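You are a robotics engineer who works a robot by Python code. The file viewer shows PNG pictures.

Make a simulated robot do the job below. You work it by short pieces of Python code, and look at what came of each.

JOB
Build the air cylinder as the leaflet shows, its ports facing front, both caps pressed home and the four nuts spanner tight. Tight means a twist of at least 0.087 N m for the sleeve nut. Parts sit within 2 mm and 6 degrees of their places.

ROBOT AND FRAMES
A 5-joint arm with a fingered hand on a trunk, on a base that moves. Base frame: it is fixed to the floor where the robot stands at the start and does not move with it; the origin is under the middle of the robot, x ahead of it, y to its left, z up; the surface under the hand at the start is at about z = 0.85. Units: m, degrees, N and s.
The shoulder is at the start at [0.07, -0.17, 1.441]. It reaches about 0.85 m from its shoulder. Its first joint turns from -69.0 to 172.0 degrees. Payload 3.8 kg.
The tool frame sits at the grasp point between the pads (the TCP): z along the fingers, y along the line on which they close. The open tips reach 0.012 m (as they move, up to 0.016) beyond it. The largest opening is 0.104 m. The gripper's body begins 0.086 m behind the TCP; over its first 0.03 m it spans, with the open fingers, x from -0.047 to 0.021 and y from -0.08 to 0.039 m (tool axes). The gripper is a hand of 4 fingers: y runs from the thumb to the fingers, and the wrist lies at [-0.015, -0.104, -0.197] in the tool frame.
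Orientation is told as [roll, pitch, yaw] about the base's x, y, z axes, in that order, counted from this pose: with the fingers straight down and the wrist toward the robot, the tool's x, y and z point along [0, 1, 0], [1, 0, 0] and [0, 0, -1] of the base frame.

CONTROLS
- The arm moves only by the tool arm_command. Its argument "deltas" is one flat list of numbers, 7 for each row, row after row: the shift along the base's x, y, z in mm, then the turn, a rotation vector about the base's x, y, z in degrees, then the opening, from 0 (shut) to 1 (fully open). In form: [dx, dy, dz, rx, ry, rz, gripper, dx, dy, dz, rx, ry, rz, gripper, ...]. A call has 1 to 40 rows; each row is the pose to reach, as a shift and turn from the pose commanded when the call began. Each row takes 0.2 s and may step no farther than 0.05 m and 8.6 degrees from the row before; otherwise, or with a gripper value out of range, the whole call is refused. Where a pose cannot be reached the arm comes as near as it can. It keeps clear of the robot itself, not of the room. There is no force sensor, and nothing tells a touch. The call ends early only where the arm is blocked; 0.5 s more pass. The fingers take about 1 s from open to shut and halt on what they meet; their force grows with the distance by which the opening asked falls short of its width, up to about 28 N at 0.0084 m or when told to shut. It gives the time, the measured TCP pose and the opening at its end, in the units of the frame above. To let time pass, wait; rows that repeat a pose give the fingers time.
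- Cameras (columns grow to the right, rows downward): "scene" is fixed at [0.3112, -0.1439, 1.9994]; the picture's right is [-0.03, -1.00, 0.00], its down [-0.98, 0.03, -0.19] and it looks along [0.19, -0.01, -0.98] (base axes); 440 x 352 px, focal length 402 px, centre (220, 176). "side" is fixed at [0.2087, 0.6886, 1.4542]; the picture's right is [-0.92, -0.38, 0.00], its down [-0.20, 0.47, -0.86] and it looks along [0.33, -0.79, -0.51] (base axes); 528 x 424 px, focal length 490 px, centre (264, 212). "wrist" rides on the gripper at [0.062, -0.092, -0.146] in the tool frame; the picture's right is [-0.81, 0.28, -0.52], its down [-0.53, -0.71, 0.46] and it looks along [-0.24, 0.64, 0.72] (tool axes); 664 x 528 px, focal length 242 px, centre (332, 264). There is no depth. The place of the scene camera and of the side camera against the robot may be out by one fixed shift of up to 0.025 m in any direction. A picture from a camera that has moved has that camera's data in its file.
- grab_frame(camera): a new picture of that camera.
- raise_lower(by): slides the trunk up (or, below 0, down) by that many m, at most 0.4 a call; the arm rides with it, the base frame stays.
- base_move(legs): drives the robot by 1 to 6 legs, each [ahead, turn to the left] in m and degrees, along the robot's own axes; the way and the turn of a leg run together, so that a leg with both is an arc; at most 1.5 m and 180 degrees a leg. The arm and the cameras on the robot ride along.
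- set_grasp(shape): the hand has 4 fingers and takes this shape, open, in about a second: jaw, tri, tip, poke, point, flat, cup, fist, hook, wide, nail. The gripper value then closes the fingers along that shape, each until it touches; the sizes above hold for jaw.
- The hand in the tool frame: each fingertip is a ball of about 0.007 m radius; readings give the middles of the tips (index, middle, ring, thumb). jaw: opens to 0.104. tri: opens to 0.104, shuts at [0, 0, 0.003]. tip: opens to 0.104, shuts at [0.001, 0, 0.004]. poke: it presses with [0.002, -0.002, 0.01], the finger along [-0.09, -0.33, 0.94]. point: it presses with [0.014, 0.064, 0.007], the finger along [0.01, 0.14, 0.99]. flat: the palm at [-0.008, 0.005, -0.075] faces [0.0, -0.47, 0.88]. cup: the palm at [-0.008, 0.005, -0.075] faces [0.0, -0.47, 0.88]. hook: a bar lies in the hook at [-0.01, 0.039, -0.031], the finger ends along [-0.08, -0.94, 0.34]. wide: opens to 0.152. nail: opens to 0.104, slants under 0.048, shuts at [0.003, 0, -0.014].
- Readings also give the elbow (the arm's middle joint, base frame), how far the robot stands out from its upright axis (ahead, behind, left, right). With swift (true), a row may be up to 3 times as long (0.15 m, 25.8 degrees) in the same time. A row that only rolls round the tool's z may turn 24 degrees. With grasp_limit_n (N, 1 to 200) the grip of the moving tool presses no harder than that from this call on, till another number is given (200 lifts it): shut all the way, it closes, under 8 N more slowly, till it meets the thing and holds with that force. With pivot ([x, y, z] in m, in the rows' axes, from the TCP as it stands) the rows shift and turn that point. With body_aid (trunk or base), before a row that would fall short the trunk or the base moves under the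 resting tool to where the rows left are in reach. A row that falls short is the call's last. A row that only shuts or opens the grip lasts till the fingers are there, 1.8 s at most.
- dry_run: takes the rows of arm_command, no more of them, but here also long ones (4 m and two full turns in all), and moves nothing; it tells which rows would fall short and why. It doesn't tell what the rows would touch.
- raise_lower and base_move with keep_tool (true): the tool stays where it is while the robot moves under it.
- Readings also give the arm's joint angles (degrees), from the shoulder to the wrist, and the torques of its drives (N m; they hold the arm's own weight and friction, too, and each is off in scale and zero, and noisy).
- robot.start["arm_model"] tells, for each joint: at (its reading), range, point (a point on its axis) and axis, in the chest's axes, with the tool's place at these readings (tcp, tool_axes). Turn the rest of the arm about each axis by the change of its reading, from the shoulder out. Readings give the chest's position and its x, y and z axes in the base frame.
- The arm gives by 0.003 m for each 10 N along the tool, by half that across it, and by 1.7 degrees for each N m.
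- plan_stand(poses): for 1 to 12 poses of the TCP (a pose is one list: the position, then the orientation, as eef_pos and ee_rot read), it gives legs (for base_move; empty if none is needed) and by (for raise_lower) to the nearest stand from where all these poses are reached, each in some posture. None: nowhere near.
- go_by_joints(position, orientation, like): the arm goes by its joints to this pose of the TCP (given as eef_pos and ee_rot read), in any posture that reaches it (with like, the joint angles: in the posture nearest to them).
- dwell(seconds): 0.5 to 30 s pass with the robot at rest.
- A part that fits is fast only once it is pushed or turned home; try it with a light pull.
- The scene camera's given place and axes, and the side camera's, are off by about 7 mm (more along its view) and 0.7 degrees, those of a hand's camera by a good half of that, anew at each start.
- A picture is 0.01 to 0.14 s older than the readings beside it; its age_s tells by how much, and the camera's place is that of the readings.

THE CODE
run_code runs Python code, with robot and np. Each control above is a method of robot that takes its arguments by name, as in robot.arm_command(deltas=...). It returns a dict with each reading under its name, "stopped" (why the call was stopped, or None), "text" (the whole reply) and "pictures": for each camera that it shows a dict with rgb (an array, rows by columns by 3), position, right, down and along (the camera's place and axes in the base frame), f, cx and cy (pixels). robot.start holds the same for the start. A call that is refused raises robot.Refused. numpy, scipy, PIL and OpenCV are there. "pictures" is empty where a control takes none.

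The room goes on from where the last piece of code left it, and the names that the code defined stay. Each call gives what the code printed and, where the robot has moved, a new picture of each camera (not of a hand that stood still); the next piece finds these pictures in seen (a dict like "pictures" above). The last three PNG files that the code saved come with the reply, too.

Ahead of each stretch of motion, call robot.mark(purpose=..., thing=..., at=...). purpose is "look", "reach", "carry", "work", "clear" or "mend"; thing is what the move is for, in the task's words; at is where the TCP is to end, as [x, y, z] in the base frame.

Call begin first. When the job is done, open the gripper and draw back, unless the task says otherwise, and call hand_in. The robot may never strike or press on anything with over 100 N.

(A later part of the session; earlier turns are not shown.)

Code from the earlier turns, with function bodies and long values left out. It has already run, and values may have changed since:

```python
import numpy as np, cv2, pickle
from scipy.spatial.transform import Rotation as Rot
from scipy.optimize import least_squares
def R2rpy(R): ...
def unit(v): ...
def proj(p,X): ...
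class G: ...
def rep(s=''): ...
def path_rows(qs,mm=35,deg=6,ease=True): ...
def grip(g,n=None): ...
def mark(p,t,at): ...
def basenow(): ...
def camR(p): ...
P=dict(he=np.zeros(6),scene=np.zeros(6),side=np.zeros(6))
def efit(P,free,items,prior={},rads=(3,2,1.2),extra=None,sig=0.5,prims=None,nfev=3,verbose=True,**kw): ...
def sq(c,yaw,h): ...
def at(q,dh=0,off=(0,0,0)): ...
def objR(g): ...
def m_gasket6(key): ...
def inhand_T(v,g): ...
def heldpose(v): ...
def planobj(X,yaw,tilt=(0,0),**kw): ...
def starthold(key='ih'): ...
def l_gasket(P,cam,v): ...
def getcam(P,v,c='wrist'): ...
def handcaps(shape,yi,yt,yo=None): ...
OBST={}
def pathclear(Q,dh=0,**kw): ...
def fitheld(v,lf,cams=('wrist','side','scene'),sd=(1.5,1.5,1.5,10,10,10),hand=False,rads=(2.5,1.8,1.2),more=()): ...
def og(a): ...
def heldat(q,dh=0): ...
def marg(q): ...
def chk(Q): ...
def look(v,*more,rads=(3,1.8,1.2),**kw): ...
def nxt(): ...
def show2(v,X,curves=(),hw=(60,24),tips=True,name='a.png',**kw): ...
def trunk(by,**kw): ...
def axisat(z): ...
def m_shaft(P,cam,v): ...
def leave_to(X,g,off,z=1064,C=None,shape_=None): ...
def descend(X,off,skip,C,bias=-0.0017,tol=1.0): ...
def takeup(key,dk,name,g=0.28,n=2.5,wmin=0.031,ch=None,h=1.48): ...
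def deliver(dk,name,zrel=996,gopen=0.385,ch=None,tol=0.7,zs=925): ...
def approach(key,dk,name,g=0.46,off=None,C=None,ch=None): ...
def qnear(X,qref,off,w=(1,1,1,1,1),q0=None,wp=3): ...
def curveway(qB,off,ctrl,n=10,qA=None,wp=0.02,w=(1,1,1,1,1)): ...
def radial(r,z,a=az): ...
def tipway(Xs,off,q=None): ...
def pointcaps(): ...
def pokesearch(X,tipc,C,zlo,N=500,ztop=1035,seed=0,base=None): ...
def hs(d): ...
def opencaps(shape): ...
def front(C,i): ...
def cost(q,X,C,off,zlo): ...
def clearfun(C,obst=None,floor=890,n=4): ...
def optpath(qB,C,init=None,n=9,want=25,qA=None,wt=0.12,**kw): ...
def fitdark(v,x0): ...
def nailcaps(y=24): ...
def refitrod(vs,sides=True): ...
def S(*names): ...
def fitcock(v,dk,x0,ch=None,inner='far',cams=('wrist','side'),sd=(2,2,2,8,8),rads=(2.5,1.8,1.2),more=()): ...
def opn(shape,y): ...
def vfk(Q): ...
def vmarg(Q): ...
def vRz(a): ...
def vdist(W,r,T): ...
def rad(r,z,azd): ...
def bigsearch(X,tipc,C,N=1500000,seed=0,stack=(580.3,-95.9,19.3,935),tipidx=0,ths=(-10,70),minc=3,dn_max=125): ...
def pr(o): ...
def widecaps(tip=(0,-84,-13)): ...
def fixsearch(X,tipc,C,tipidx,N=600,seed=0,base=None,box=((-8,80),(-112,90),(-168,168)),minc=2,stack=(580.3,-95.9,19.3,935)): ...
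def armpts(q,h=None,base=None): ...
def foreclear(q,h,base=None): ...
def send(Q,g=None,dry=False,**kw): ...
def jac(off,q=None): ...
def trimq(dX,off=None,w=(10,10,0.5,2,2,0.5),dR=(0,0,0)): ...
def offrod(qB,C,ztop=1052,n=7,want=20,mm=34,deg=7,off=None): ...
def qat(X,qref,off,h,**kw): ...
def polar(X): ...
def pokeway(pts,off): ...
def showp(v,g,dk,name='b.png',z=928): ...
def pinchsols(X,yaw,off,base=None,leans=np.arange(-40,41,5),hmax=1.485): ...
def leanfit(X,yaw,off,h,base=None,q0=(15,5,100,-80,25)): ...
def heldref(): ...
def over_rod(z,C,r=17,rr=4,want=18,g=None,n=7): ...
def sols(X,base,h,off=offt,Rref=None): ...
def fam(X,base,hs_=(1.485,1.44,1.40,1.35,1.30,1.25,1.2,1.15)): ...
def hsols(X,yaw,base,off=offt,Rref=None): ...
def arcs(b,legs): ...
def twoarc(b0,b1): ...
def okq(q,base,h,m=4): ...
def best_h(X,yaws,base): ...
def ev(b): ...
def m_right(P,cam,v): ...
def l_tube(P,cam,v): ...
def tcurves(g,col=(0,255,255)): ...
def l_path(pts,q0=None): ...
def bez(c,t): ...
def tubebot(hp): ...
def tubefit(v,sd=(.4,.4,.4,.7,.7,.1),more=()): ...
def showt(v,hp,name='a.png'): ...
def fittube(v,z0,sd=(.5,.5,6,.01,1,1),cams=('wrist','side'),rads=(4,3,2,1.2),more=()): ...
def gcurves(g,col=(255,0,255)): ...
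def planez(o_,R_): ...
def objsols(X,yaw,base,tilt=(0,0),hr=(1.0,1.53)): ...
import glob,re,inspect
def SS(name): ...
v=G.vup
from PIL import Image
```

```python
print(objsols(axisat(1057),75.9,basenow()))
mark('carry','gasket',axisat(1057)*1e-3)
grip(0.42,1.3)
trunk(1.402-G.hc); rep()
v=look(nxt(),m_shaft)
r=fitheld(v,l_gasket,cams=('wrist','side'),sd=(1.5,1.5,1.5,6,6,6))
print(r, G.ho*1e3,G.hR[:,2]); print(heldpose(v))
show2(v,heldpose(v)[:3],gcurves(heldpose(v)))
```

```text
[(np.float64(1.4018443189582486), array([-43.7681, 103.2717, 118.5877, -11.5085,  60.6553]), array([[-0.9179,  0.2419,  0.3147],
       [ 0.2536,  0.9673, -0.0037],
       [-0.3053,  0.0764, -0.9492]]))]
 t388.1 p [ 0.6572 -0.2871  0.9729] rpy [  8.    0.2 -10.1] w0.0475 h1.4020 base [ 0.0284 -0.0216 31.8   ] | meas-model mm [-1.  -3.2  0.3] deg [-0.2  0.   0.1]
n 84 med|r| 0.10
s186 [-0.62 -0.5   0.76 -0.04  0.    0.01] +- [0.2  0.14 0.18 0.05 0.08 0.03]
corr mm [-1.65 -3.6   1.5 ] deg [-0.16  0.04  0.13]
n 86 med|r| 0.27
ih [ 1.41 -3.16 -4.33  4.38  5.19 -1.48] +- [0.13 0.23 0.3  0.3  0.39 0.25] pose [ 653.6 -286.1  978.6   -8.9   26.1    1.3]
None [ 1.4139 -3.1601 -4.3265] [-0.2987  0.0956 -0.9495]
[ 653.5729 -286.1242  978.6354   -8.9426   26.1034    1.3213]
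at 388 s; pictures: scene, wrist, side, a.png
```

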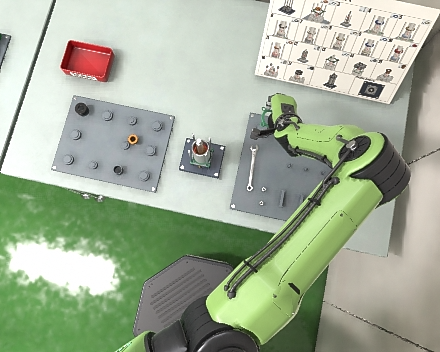

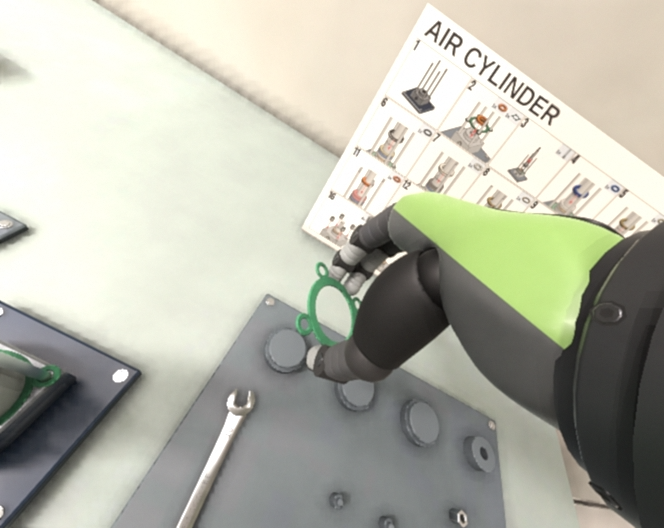

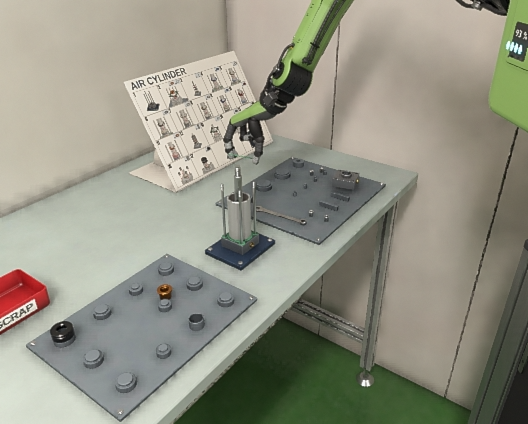

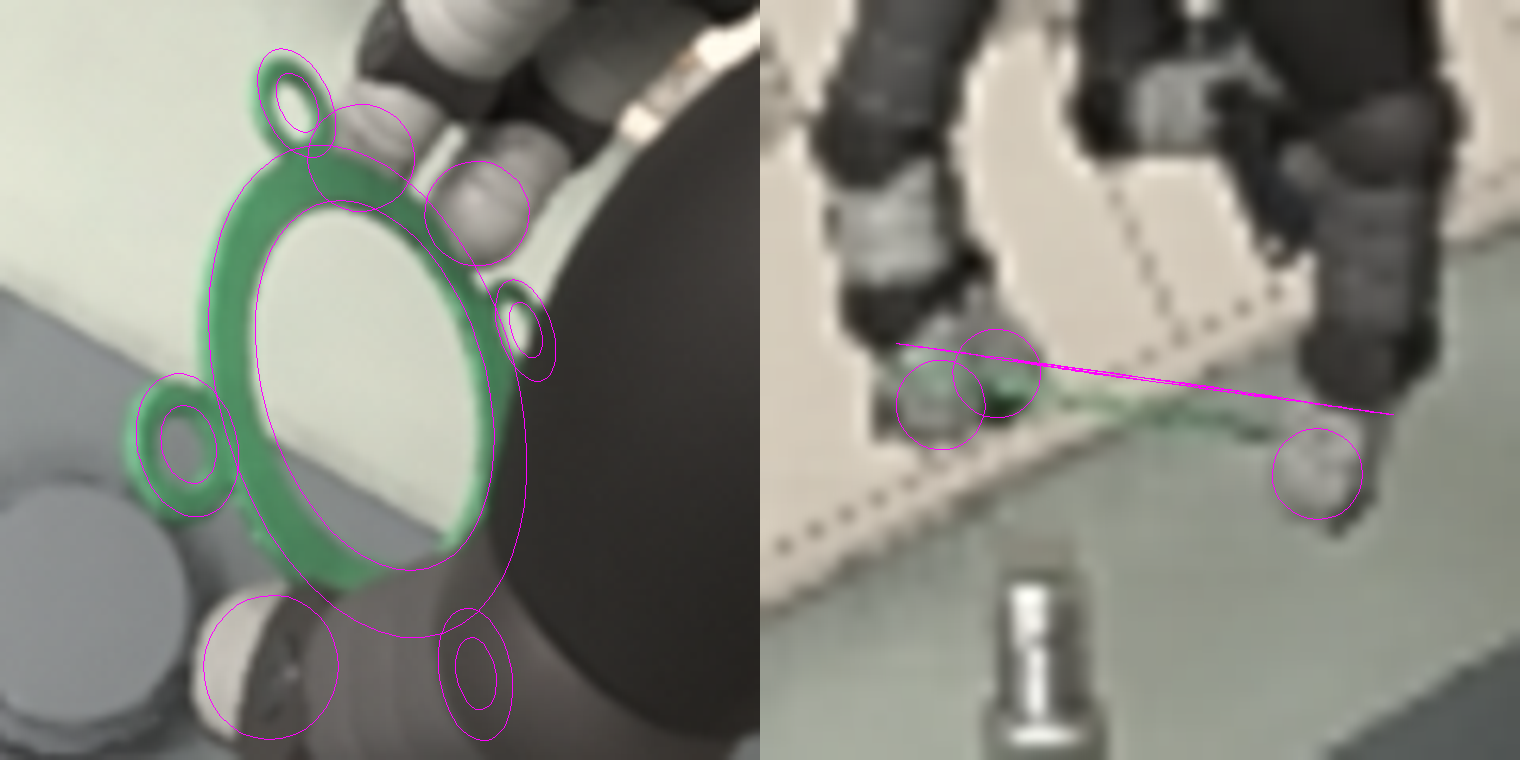

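```python
ho0=np.array([0.34,-0.56,-1.11])*1e-3; hR0=np.array([[0.0224,0.952,-0.3053],[0.9971,0.0011,0.0764],[0.0731,-0.3061,-0.9492]]); hR0=Rot.from_matrix(hR0).as_matrix()
G.ho=ho0.copy(); G.hR=hR0.copy()
fitheld(v,l_gasket,cams=('wrist',),sd=(1.5,1.5,1.5,6,6,6),rads=(2.5,2,1.5,1.2))
print(G.ho*1e3,G.hR[:,2]); print(heldpose(v)); print(G.tips*1e3); print(planez(G.ho,G.hR))
show2(v,heldpose(v)[:3],gcurves(heldpose(v)))
```

```text
n 60 med|r| 0.28
ih [ 1.06 -2.26 -3.01  3.82  5.18 -1.76] +- [0.27 0.58 0.84 0.48 0.43 0.26] pose [ 654.4 -286.4  977.3   -8.6   26.     0.8]
[ 1.0551 -2.2569 -3.0099] [-0.2984  0.0873 -0.9504]
[ 654.427  -286.4493  977.2779   -8.6408   25.9988    0.8402]
[[  8.7  29.    4.4]
 [ -8.6  31.    3.8]
 [-24.9  -5.9 -57.5]
 [  0.2 -33.5   3.2]]
ih [ 1.06 -2.26 -3.01] [-0.298  0.087 -0.95 ] plane z at index/middle/thumb [-2.46  1.93 -4.95]
None
at 388 s; pictures: a.png
```

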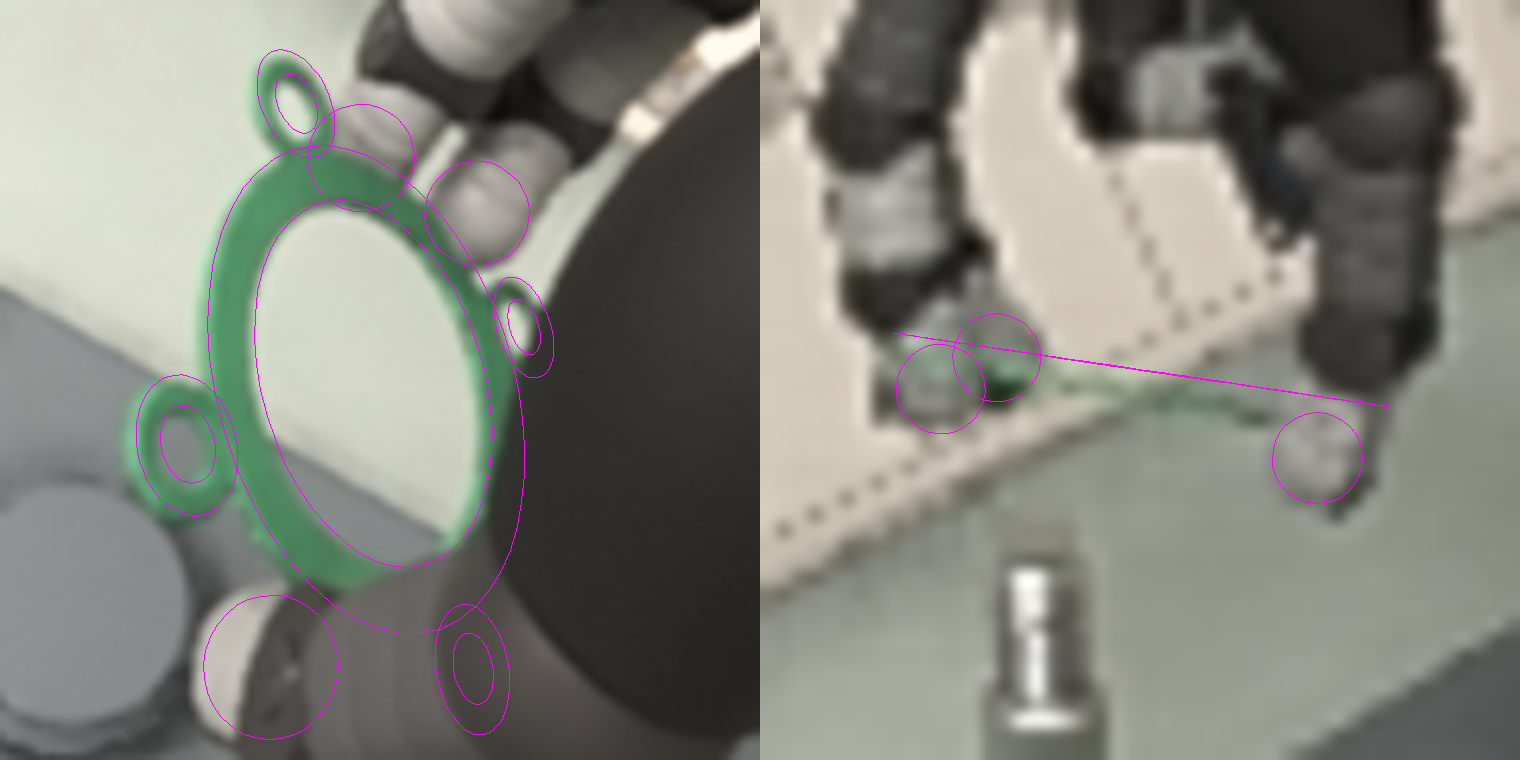

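```python
G.ho=ho0.copy(); G.hR=hR0.copy()
g0=heldpose(v); print(g0)
show2(v,g0[:3],gcurves(g0))
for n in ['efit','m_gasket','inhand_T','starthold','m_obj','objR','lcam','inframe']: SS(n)
```

```text
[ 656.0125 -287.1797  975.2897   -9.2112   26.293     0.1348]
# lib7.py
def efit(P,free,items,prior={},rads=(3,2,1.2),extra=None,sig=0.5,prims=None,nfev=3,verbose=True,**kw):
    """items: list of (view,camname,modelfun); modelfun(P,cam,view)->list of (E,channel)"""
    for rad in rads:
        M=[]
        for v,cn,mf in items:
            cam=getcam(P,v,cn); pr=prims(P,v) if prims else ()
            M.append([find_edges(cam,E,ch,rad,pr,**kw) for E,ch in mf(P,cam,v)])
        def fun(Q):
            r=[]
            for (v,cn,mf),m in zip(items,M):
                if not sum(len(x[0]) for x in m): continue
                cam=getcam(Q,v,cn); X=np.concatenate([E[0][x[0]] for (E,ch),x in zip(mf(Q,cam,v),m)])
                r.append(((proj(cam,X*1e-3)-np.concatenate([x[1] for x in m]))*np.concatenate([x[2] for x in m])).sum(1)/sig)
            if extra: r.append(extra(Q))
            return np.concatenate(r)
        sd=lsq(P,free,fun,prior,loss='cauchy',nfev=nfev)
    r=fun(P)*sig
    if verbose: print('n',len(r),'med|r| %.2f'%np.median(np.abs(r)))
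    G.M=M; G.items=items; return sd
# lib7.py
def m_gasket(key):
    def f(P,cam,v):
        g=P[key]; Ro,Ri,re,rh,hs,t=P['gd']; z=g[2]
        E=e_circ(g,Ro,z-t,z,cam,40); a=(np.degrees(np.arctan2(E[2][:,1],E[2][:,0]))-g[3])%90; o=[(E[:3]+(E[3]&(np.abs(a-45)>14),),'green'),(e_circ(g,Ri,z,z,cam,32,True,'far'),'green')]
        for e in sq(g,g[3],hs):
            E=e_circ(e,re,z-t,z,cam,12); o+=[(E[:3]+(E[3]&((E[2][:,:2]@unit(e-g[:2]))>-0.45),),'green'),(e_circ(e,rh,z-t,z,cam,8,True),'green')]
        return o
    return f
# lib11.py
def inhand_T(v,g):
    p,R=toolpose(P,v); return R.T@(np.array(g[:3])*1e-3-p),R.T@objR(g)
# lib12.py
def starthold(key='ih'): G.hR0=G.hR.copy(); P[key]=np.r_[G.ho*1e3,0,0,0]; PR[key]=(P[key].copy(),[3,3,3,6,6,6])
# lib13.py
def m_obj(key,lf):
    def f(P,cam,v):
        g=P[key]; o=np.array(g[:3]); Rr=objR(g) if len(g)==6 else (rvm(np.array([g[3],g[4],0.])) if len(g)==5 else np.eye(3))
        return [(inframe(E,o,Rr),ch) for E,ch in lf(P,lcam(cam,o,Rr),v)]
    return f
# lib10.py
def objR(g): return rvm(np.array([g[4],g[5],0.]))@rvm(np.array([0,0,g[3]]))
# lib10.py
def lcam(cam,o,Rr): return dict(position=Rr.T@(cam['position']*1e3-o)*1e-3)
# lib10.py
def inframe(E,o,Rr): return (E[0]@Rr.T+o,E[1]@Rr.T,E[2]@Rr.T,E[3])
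at 388 s; pictures: a.png
```

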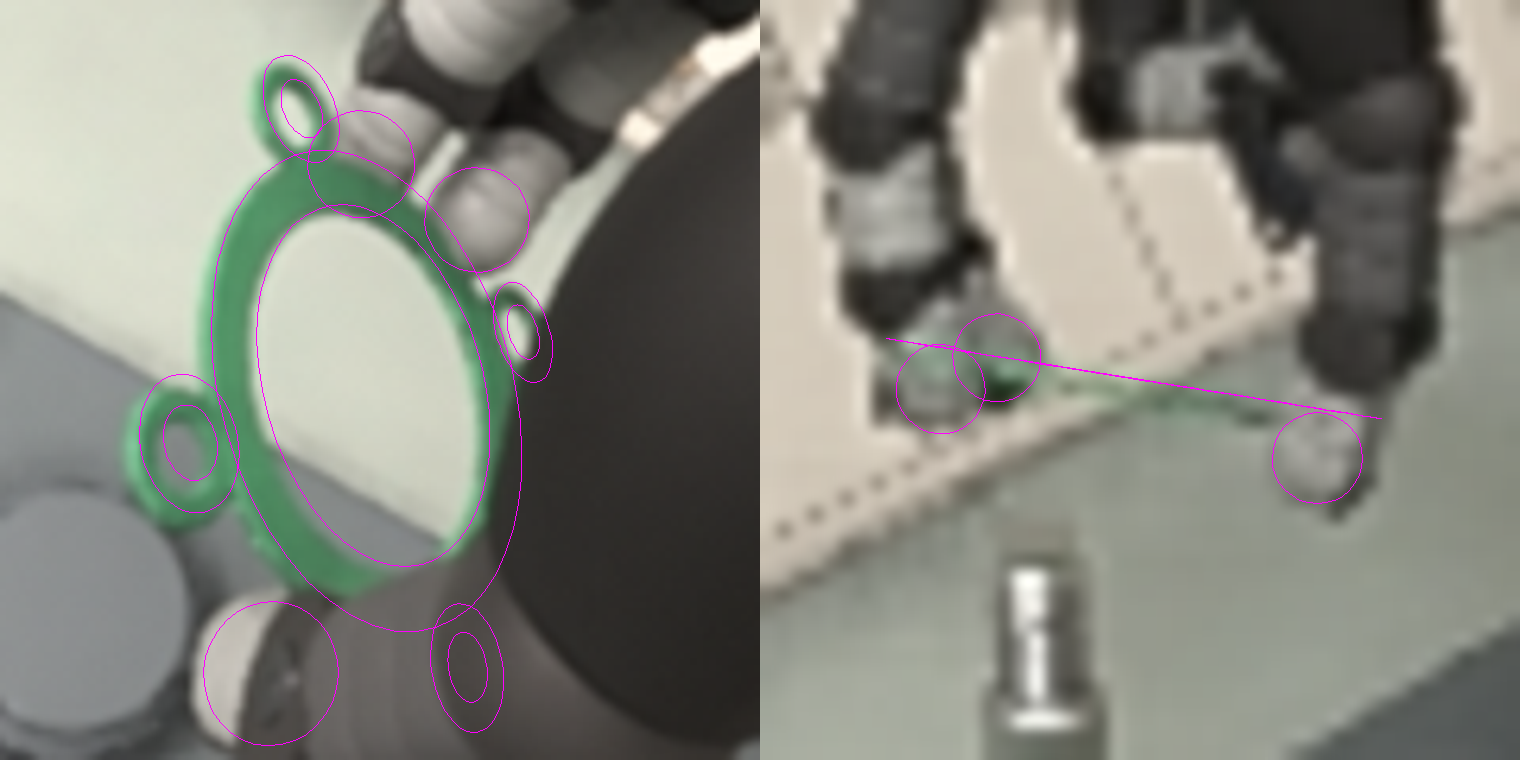

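```python
def fitgask(v,g0,cams=('wrist',),sd=(3,3,3,8,8,8),rads=(4,3,2,1.5,1.2),key='g1t',show=True):
    P[key]=np.array(g0,float)
    sdv=efit(P,[key],[(v,c,m_gasket6(key)) for c in cams],prior={key:(np.array(g0,float),list(sd))},rads=rads,prims=lambda P,v:handprims(P,v)) if 'handprims' in globals() else efit(P,[key],[(v,c,m_gasket6(key)) for c in cams],prior={key:(np.array(g0,float),list(sd))},rads=rads)
    print(P[key].round(2)); return P[key].copy()
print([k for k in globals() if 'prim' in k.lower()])
res=[]
for dz in (0,-2,-4):
    g=g0.copy(); g[2]+=dz
    res.append(fitgask(v,g))
show2(v,res[-1][:3],gcurves(res[-1]))
```

```text
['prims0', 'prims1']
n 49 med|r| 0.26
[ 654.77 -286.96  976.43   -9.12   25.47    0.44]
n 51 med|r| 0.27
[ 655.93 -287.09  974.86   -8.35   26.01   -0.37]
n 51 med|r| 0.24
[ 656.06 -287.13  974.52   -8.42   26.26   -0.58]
at 388 s; pictures: a.png
```

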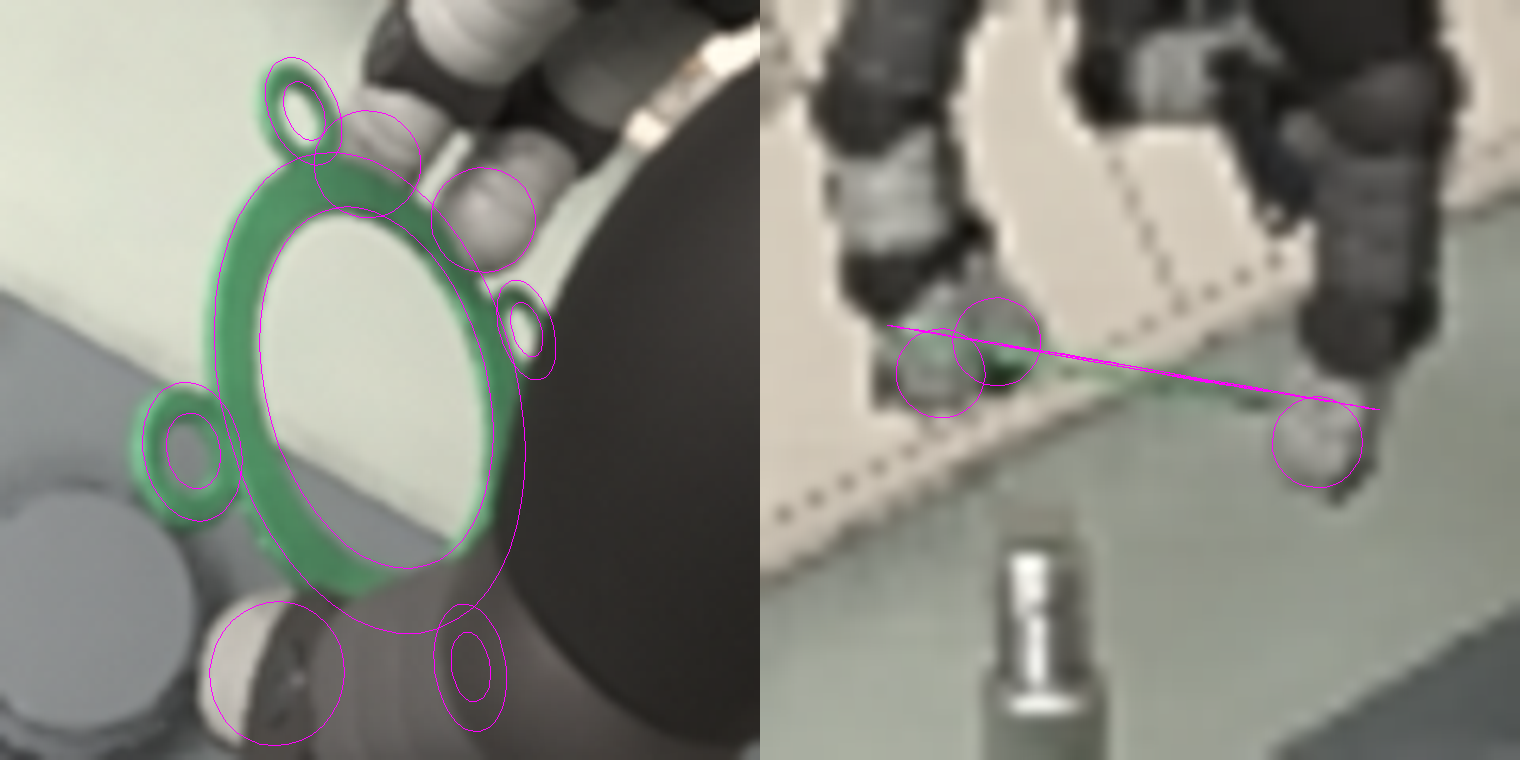

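```python
g=res[-1].copy(); cam=getcam(P,v); ray=unit(g[:3]-cam['position']*1e3); g[:3]+=1.2*ray
G.ho,G.hR=inhand_T(v,g); starthold(); print(G.ho*1e3,G.hR[:,2]); planez(G.ho,G.hR)
so=objsols(axisat(1060),75.9,basenow()); print([(round(s[0],4),s[1].round(1),R2rpy(s[2]).round(1)) for s in so])
T=G.tips*1e3; C=handcaps('tri',T[0,1],T[3,1]); print(C)
# gasket as extra capsules
Rg=G.hR; og=G.ho*1e3
Cg=[(og+Rg@np.array([sx*22.5,sy*22.5,0]),og+Rg@np.array([-sy*22.5,sx*22.5,0]),6.5) for sx,sy in((1,1),(1,-1),(-1,-1),(-1,1))]
print(G.hc)
```

```text
[-0.1323  0.0861  0.6026] [-0.3069  0.0644 -0.9495]
ih [-0.13  0.09  0.6 ] [-0.307  0.064 -0.95 ] plane z at index/middle/thumb [-0.08  4.45 -1.28]
[(np.float64(1.408), array([-44.2, 103.8, 119.3, -13.2,  61.5]), array([-17.9,  -3.7,  75. ]))]
[(array([ 9., 29.,  4.]), array([ 9.64  , 36.6934, -7.0933]), 6.8), (array([ 9.64  , 36.6934, -7.0933]), array([ 10.8   ,  42.8349, -30.2942]), 7.8), (array([ 10.8   ,  42.8349, -30.2942]), array([ 13.,  32., -75.]), 9), (array([-9., 29.,  4.]), array([-9.32  , 38.5403, -5.5516]), 6.8), (array([-9.32  , 38.5403, -5.5516]), array([ -9.9   ,  46.498 , -28.1939]), 7.8), (array([ -9.9   ,  46.498 , -28.1939]), array([-11.,  32., -75.]), 9), (array([-25.,  -7., -55.]), array([-26.,   1., -31.]), 7.2), (array([-26.,   1., -31.]), array([-28.,  25., -33.]), 8), (array([-28.,  25., -33.]), array([-35.,  32., -76.]), 9), (array([  0. , -33.5,   3. ]), array([  0.    , -38.0833, -12.9444]), 7.5), (array([  0.    , -38.0833, -12.9444]), array([  0.    , -39.3056, -45.9444]), 8.5), (array([  0.    , -39.3056, -45.9444]), array([  0., -23., -85.]), 12), (array([-35.,  24., -79.]), array([ 11.,  24., -79.]), 12.5), (array([-35.,   5., -89.]), array([ 11.,   5., -89.]), 12.5), (array([-35., -15., -99.]), array([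 11., -15., -99.]), 12.5), (array([ -35.,  -45., -108.]), array([  11.,  -45., -108.]), 12.5), (array([ -15.,  -62., -141.]), array([ -15., -104., -197.]), 38), (array([  62.,  -96., -150.]), array([  62., -100., -155.]), 20)]
1.402
at 388 s; pictures: none, as the robot has not moved
```

```python
OBST['tubeF']=(580.3,-95.9,23.5,977.5)
so=objsols(axisat(1057),75.9,basenow()); print([(round(s[0],4),s[1].round(1),R2rpy(s[2]).round(1)) for s in so])
qB=so[0][1]; dh=so[0][0]-G.hc; print(dh)
print(heldat(qB,0))
W=optpath(qB,C+Cg,want=22,n=8)
Q=path_rows(W,mm=30,deg=6.5); print(len(Q), chk(Q))
cf=clearfun(C+Cg)
for q in Q: print(q.round(0),np.round(heldat(q),0),'%.0f'%cf(q).min(),'%.0f'%marg(q))
print(pathclear(Q,C=C))
```

```text
[(np.float64(1.405), array([-44.2, 103.8, 119.3, -13.2,  61.5]), array([-17.9,  -3.7,  75. ]))]
0.0030249977891827484
[ 580.0428  -95.8279 1053.9747    0.       75.0156]
16 True
[-60. 104.  95. -22. 141.] [ 657. -277.  978.   26.   -8.] 70 6
[-58. 104.  96. -20. 136.] [ 658. -255.  987.   26.   -2.] 80 8
[-55. 104.  98. -18. 131.] [ 659. -230. 1000.   26.    5.] 88 11
[-53. 105. 100. -17. 126.] [ 658. -206. 1013.   26.   11.] 69 13
[-50. 105. 102. -15. 120.] [ 657. -184. 1026.   25.   17.] 55 16
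[-48. 105. 104. -14. 115.] [ 655. -163. 1040.   24.   24.] 50 18
[-46. 105. 106. -13. 110.] [ 653. -145. 1054.   23.   30.] 50 20
[-43. 106. 108. -12. 104.] [ 650. -128. 1067.   21.   36.] 44 23
[-42. 106. 110. -12.  99.] [ 646. -113. 1079.   19.   42.] 43 24
[-40. 106. 111. -12.  93.] [ 643. -100. 1091.   16.   48.] 47 26
[-39. 106. 113. -12.  87.] [ 636.  -91. 1097.   13.   54.] 48 27
[-39. 106. 115. -12.  81.] [ 627.  -84. 1097.   10.   60.] 44 27
[-39. 106. 117. -12.  75.] [ 619.  -80. 1097.    7.   66.] 41 27
[-41. 105. 118. -13.  68.] [ 603.  -84. 1081.    3.   71.] 26 25
[-43. 104. 119. -13.  63.] [ 587.  -92. 1063.    1.   74.] 12 23
[-44. 104. 119. -13.  62.] [ 580.  -96. 1054.    0.   75.] 13 22
hand (17.1, 5, 9) low 966.2 arm (103, 'cam', 'cage')
(17.1, 103)
at 388 s; pictures: scene, wrist, side
```

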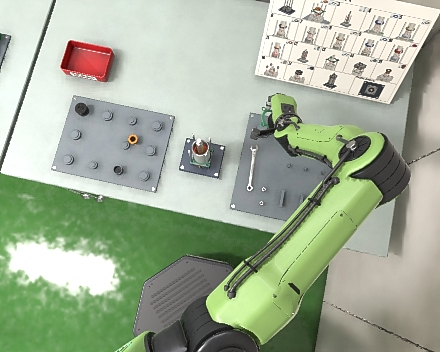

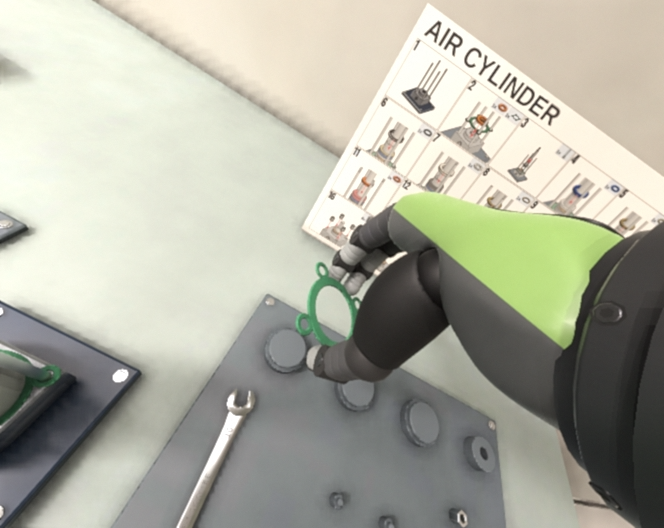

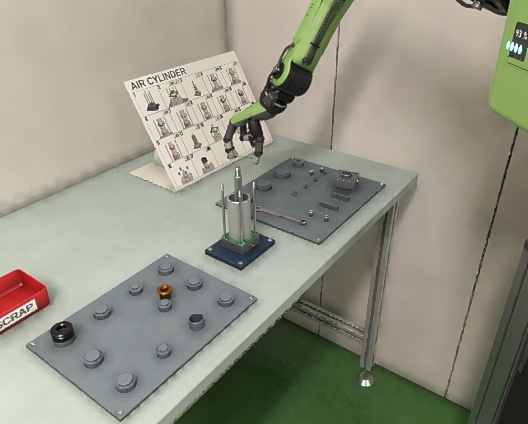

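```python
mark('carry','gasket',at(qB))
send(Q); rep()
v=look(nxt(),m_shaft)
g0=heldpose(v); print(g0)
g=fitgask(v,g0,cams=('wrist','side'),sd=(2,2,2,5,5,5))
show2(v,g[:3],gcurves(g),hw=(70,34))
```

```text
t391.6 p [ 0.5797 -0.095   1.0523] rpy [-18.   -4.2  74.7] w0.0475 h1.4020 base [ 0.0284 -0.0216 31.8   ] | meas-model mm [-1.6 -2.8 -0.7] deg [ 0.3 -0.2 -0.2]
n 290 med|r| 0.12
s187 [-0.04 -0.39  0.67 -0.06 -0.1   0.04] +- [0.18 0.1  0.18 0.03 0.06 0.02]
corr mm [-1.44 -2.07  1.11] deg [ 0.19 -0.33 -0.1 ]
[ 580.2395  -94.2856 1053.5878   75.6747    0.3439   -0.3742]
n 86 med|r| 0.40
[ 579.35  -95.07 1054.95   74.82   -0.09    0.39]
at 392 s; pictures: scene, wrist, side, a.png
```

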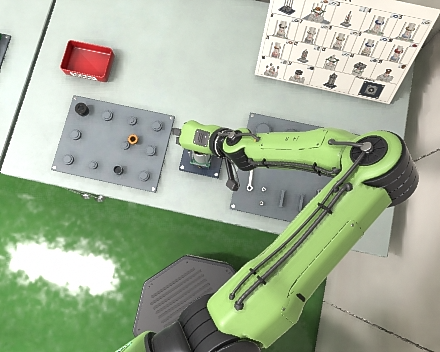

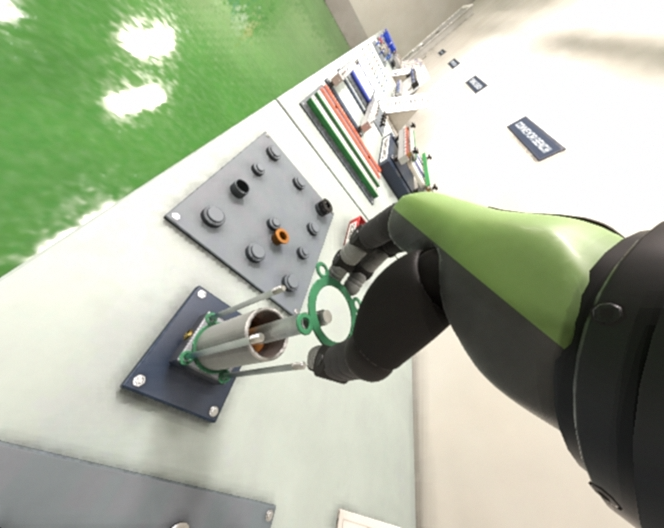

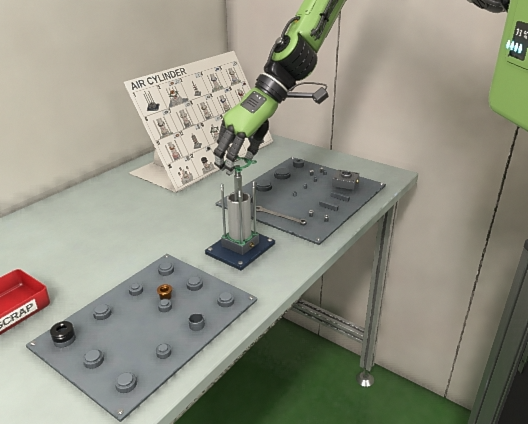

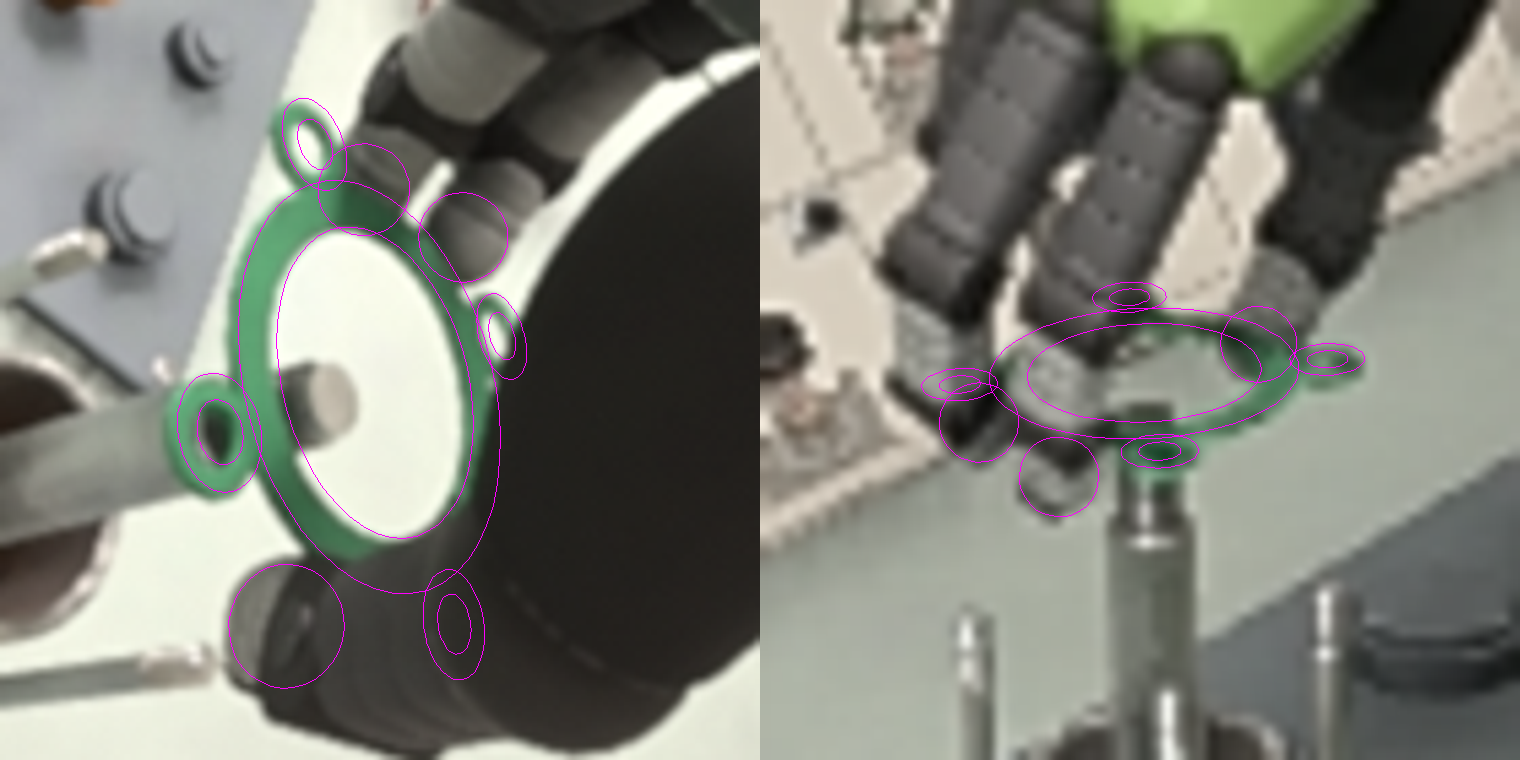

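```python
src='''
def rays(cam,box,ss=2):
    xs=(np.arange(box[0]*ss,box[2]*ss)+0.5)/ss; ys=(np.arange(box[1]*ss,box[3]*ss)+0.5)/ss; U,V=np.meshgrid(xs,ys)
    return U,V
def unproj_dirs(cam,U,V):
    uv=np.stack([U.ravel(),V.ravel()],1); d=np.array([onz_dir(cam,uv)])[0]; return d.reshape(*U.shape,3)
def sdf_gask(x,y,gd):
    Ro,Ri,re,rh,hs=gd[:5]; r=np.hypot(x,y); l=np.hypot(np.abs(x)-hs,np.abs(y)-hs)
    return np.maximum(np.minimum(np.maximum(r-Ro,Ri-r),l-re),rh-l)
'''
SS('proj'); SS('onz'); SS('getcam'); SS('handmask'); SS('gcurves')
cam=getcam(P,v); print({k:(np.shape(x) if np.size(x)>4 else x) for k,x in cam.items()})
```

```text
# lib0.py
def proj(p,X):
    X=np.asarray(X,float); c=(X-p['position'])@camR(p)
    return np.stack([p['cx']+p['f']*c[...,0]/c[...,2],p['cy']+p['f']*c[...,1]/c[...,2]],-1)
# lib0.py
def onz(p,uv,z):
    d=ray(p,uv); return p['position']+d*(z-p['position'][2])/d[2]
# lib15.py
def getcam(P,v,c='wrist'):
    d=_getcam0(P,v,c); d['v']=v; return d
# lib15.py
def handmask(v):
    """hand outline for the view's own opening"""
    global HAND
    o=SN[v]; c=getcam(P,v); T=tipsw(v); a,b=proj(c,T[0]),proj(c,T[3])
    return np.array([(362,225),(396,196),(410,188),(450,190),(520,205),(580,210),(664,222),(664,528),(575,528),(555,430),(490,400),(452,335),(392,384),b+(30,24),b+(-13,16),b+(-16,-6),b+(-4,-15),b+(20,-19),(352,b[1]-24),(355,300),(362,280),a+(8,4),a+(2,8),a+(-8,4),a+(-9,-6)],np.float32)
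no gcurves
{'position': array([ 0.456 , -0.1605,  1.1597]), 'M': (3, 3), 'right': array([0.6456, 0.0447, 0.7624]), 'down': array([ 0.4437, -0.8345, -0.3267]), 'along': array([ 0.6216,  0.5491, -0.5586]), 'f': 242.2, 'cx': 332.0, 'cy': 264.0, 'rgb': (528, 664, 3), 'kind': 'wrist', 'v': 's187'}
at 392 s; pictures: none, as the robot has not moved
```

```python
src='''
def pixdirs(cam,box,ss=2):
    xs=(np.arange(box[0]*ss,box[2]*ss)+0.5)/ss; ys=(np.arange(box[1]*ss,box[3]*ss)+0.5)/ss; U,V=np.meshgrid(xs,ys)
    c=np.stack([(U-cam['cx'])/cam['f'],(V-cam['cy'])/cam['f'],np.ones_like(U)],-1); return c@np.linalg.inv(camR(cam))
def sdf_gask(x,y,gd):
    Ro,Ri,re,rh,hs=gd[:5]; r=np.hypot(x,y); l=np.hypot(np.abs(x)-hs,np.abs(y)-hs)
    return np.maximum(np.minimum(np.maximum(r-Ro,Ri-r),l-re),rh-l)
def cov_gask(g,cam,D,ss,sig,grow=0.0,t=0.68):
    Rr=objR(g); o=Rr.T@(cam['position']*1e3-g[:3]); d=D@Rr; s=None
    for z in(-t,0,t):
        k=(z-o[2])/d[...,2]; f=sdf_gask(o[0]+k*d[...,0],o[1]+k*d[...,1],P['gd']); gy,gx=np.gradient(f); f=f/np.maximum(np.hypot(gx,gy),0.05)
        s=f if s is None else np.minimum(s,f)
    c=np.clip(0.5-(s-grow*ss)/1.5,0,1).astype(np.float32); c=cv2.resize(c,None,fx=1/ss,fy=1/ss,interpolation=cv2.INTER_AREA)
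    return cv2.GaussianBlur(c,(0,0),sig)
def rfit_gask(v,g0,cams=('wrist','side'),sd=(2,2,2,5,5,5),sigs={'wrist':1.1,'side':0.9,'scene':0.9},its=3,occ=None,name='r.png'):
    g=np.array(g0,float); dat=[]
    for c in cams:
        cam=getcam(P,v,c); u=proj(cam,np.concatenate([k[0] if isinstance(k,tuple) else k for k in gcurves(g)])); box=[int(u[:,0].min()-7),int(u[:,1].min()-7),int(u[:,0].max()+8),int(u[:,1].max()+8)]
        a=cam['rgb'][box[1]:box[3],box[0]:box[2]].astype(np.float32); Dm=a[...,1]-a[...,0]; L=a.mean(2); ss=3
        dark=((L<75)&(Dm<12)).astype(np.uint8); w=1-cv2.dilate(dark,np.ones((3,3),np.uint8)).astype(np.float32)
        if occ is not None: w*=occ(cam,box)
        dat.append((c,cam,box,pixdirs(cam,box,ss),ss,Dm,w))
    x=np.r_[g,np.zeros(len(cams))]; x0=x.copy(); sdv=np.r_[sd,[0.3]*len(cams)]
    for it in range(its):
        AB=[]
        for i,(c,cam,box,D,ss,Dm,w) in enumerate(dat):
            k=cov_gask(x[:6],cam,D,ss,sigs[c],x[6+i]); B=lambda z,s=3.5:cv2.GaussianBlur(z.astype(np.float32),(0,0),s)
            wb=w*(k<0.04); bg=(B(wb*Dm,3)+1e-3*np.median(Dm))/(B(wb,3)+1e-3); am=B(w*k*k*(Dm-bg))/(B(w*k**3)+1e-4); AB.append((bg,np.clip(am,0,120)))
        def f(x):
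            r=[]
            for i,((c,cam,box,D,ss,Dm,w),(bg,am)) in enumerate(zip(dat,AB)): r.append((w*(Dm-bg-am*cov_gask(x[:6],cam,D,ss,sigs[c],x[6+i]))/8).ravel()*0.5)
            return np.r_[np.concatenate(r),(x-x0)/sdv]
        s=least_squares(f,x,loss='soft_l1',f_scale=0.6,max_nfev=8,jac=lambda x:np.stack([(f(x+e)-f(x-e))/0.1 for e in np.eye(len(x))*0.05],1)); x=s.x
    J=s.jac; print('gasket',x.round(2),'+-',np.sqrt(np.diag(np.linalg.inv(J.T@J))).round(2))
    ims=[]
    for i,((c,cam,box,D,ss,Dm,w),(bg,am)) in enumerate(zip(dat,AB)):
        m=bg+am*cov_gask(x[:6],cam,D,ss,sigs[c],x[6+i]); z=np.concatenate([Dm*3+30,m*3+30,128+4*w*(Dm-m)],1); im=Image.fromarray(np.clip(z,0,255).astype(np.uint8)); k=1400/im.width; ims.append(im.resize((1400,int(im.height*k)),Image.NEAREST).convert('RGB'))
    o=Image.new('RGB',(1400,sum(i.height for i in ims))); y=0
    for i in ims: o.paste(i,(0,y)); y+=i.height
    o.save(name); return x[:6]
'''
open('lib46.py','w').write(src); exec(src)
import time; t0=time.time()
g1=rfit_gask(v,g0); print(time.time()-t0)
g2=rfit_gask(v,g0,cams=('wrist',),name='r2.png')
show2(v,g1[:3],gcurves(g1),hw=(70,34))
```

```text
gasket [ 579.6   -94.88 1054.08   75.33    0.31    0.19   -0.52   -0.13] +- [0.19 0.13 0.18 0.14 0.17 0.16 0.03 0.07]
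8.420950174331665
gasket [ 578.98  -95.3  1054.67   75.19    0.07    0.37   -0.53] +- [0.35 0.24 0.33 0.16 0.2  0.19 0.03]
at 392 s; pictures: r.png, r2.png, a.png
```

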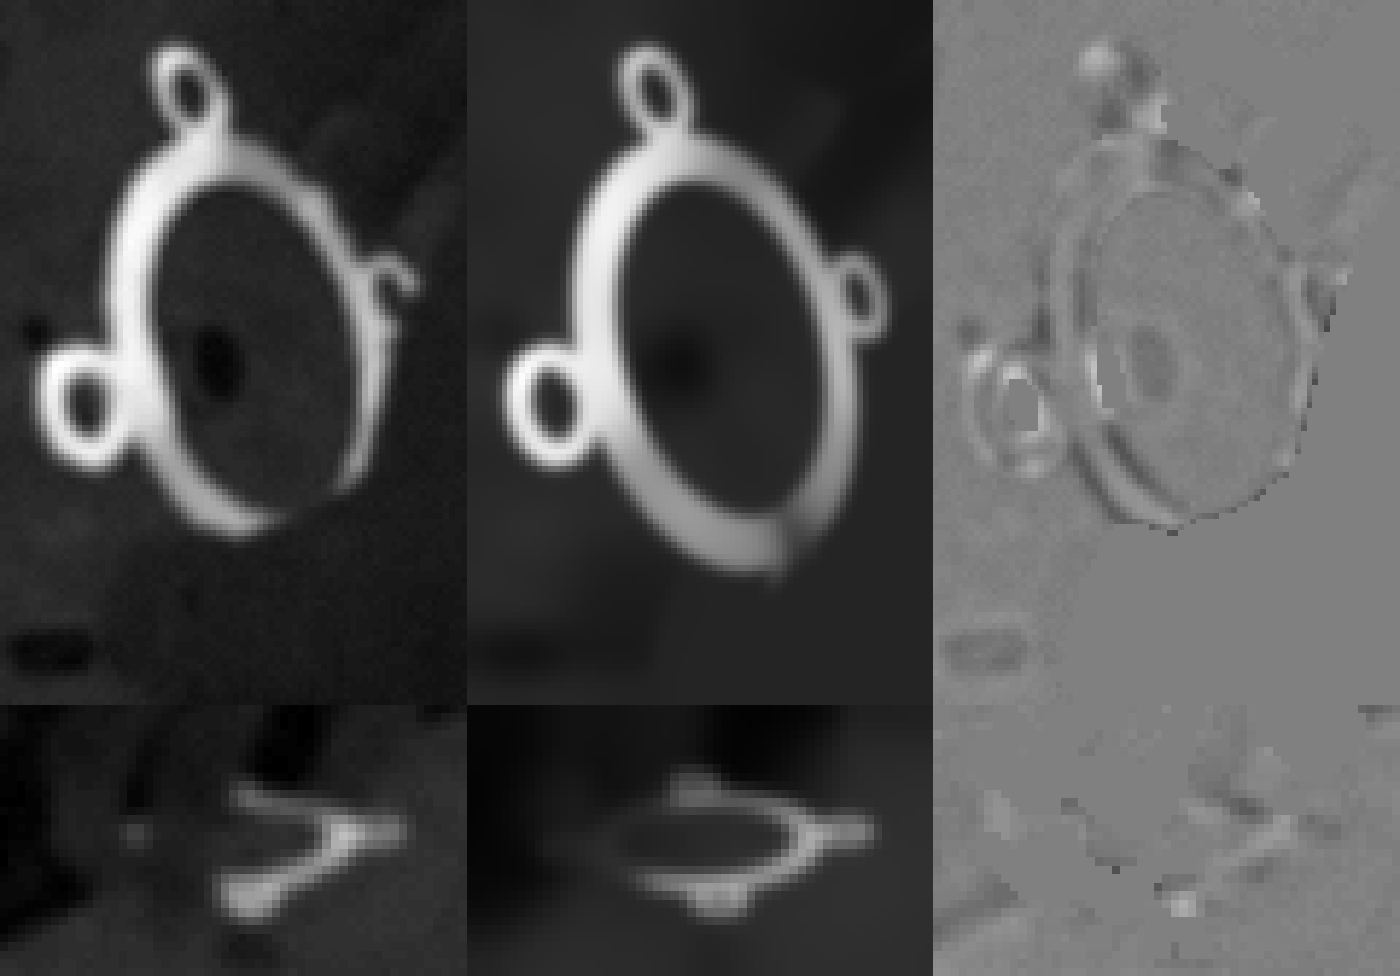

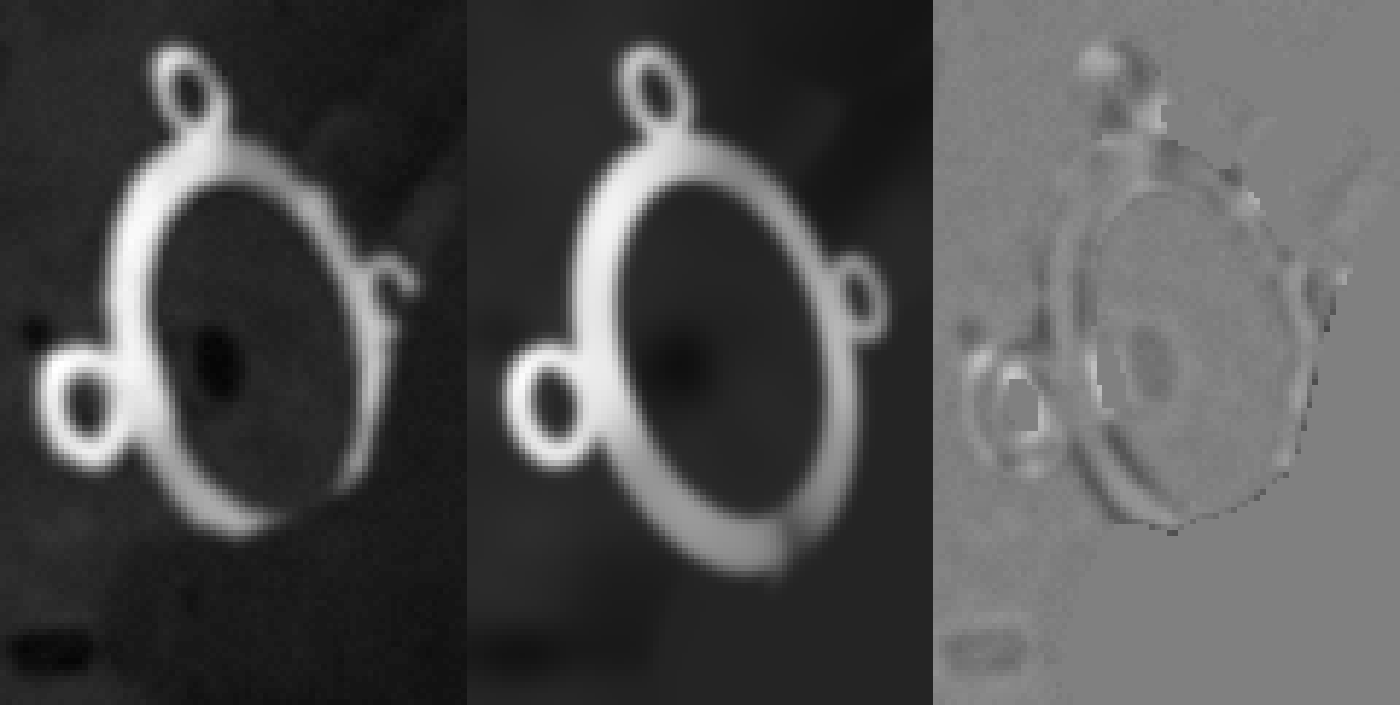

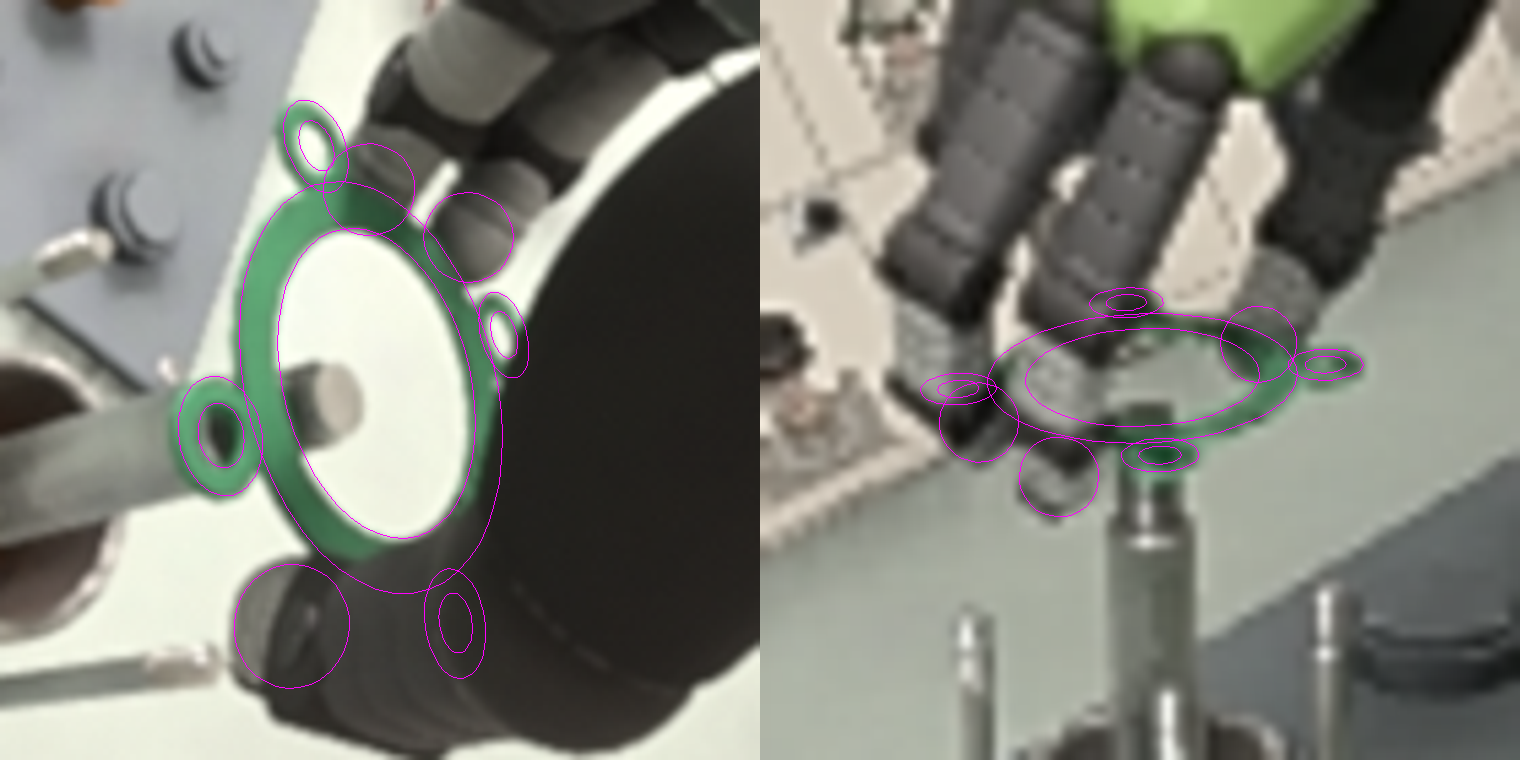

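```python
G.ho,G.hR=inhand_T(v,g1); starthold(); print(G.ho*1e3,G.hR[:,2])
FX=P['fx']
dh,q=planobj([FX[0],FX[1],1013.0],FX[2]+90); print(dh,q-G.q,G.lag)
cf=clearfun(C,floor=800)
for z in (1013,1000,990,985,980):
    c=cf(q,dh+(z-1013)*1e-3); print(z,c.min().round(1),c.argmin()//4)
mark('carry','gasket',at(q,dh))
send([q]); trunk(dh); rep()
v=look(nxt(),m_shaft)
g0=heldpose(v); print(g0)
g1=rfit_gask(v,g0)
rods=[np.array([[e[0]+2.75*np.cos(a),e[1]+2.75*np.sin(a),1009.7] for a in np.linspace(0,6.29,20)])*1e-3 for e in sq(FX,FX[2],22.5)]
show2(v,g1[:3],gcurves(g1)+[(r,(0,255,255)) for r in rods],hw=(60,30),tips=False)
```

```text
[ 0.1323 -0.6218 -0.0574] [-0.3158  0.0675 -0.9464]
-0.040404794483204665 [-0.1229  0.1117 -0.2833  0.4183 -0.5866] [-0.1 -0.1  0.1 -0.1 -0.1]
1013 2.1 7
1000 -0.2 6
990 -1.4 6
985 -1.4 6
980 -2.2 6
 t393.4 p [ 0.5809 -0.0955  1.0127] rpy [-18.3  -3.7  75.4] w0.0475 h1.3616 base [ 0.0284 -0.0216 31.8   ] | meas-model mm [-1.  -2.3  0.8] deg [ 0.1 -0.1 -0.1]
n 277 med|r| 0.11
s188 [-0.05 -0.35 -0.35 -0.09 -0.01 -0.09] +- [0.13 0.08 0.17 0.03 0.05 0.02]
corr mm [-1.24 -2.16  0.77] deg [-0.04 -0.11 -0.21]
[ 580.3797  -95.8745 1012.6635   75.8076   -0.2226    0.2207]
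gasket [ 580.03  -95.9  1012.99   76.03   -0.18    0.28   -0.21    0.14] +- [0.23 0.19 0.24 0.21 0.24 0.36 0.04 0.08]
at 393 s; pictures: scene, wrist, side, r.png, a.png
```

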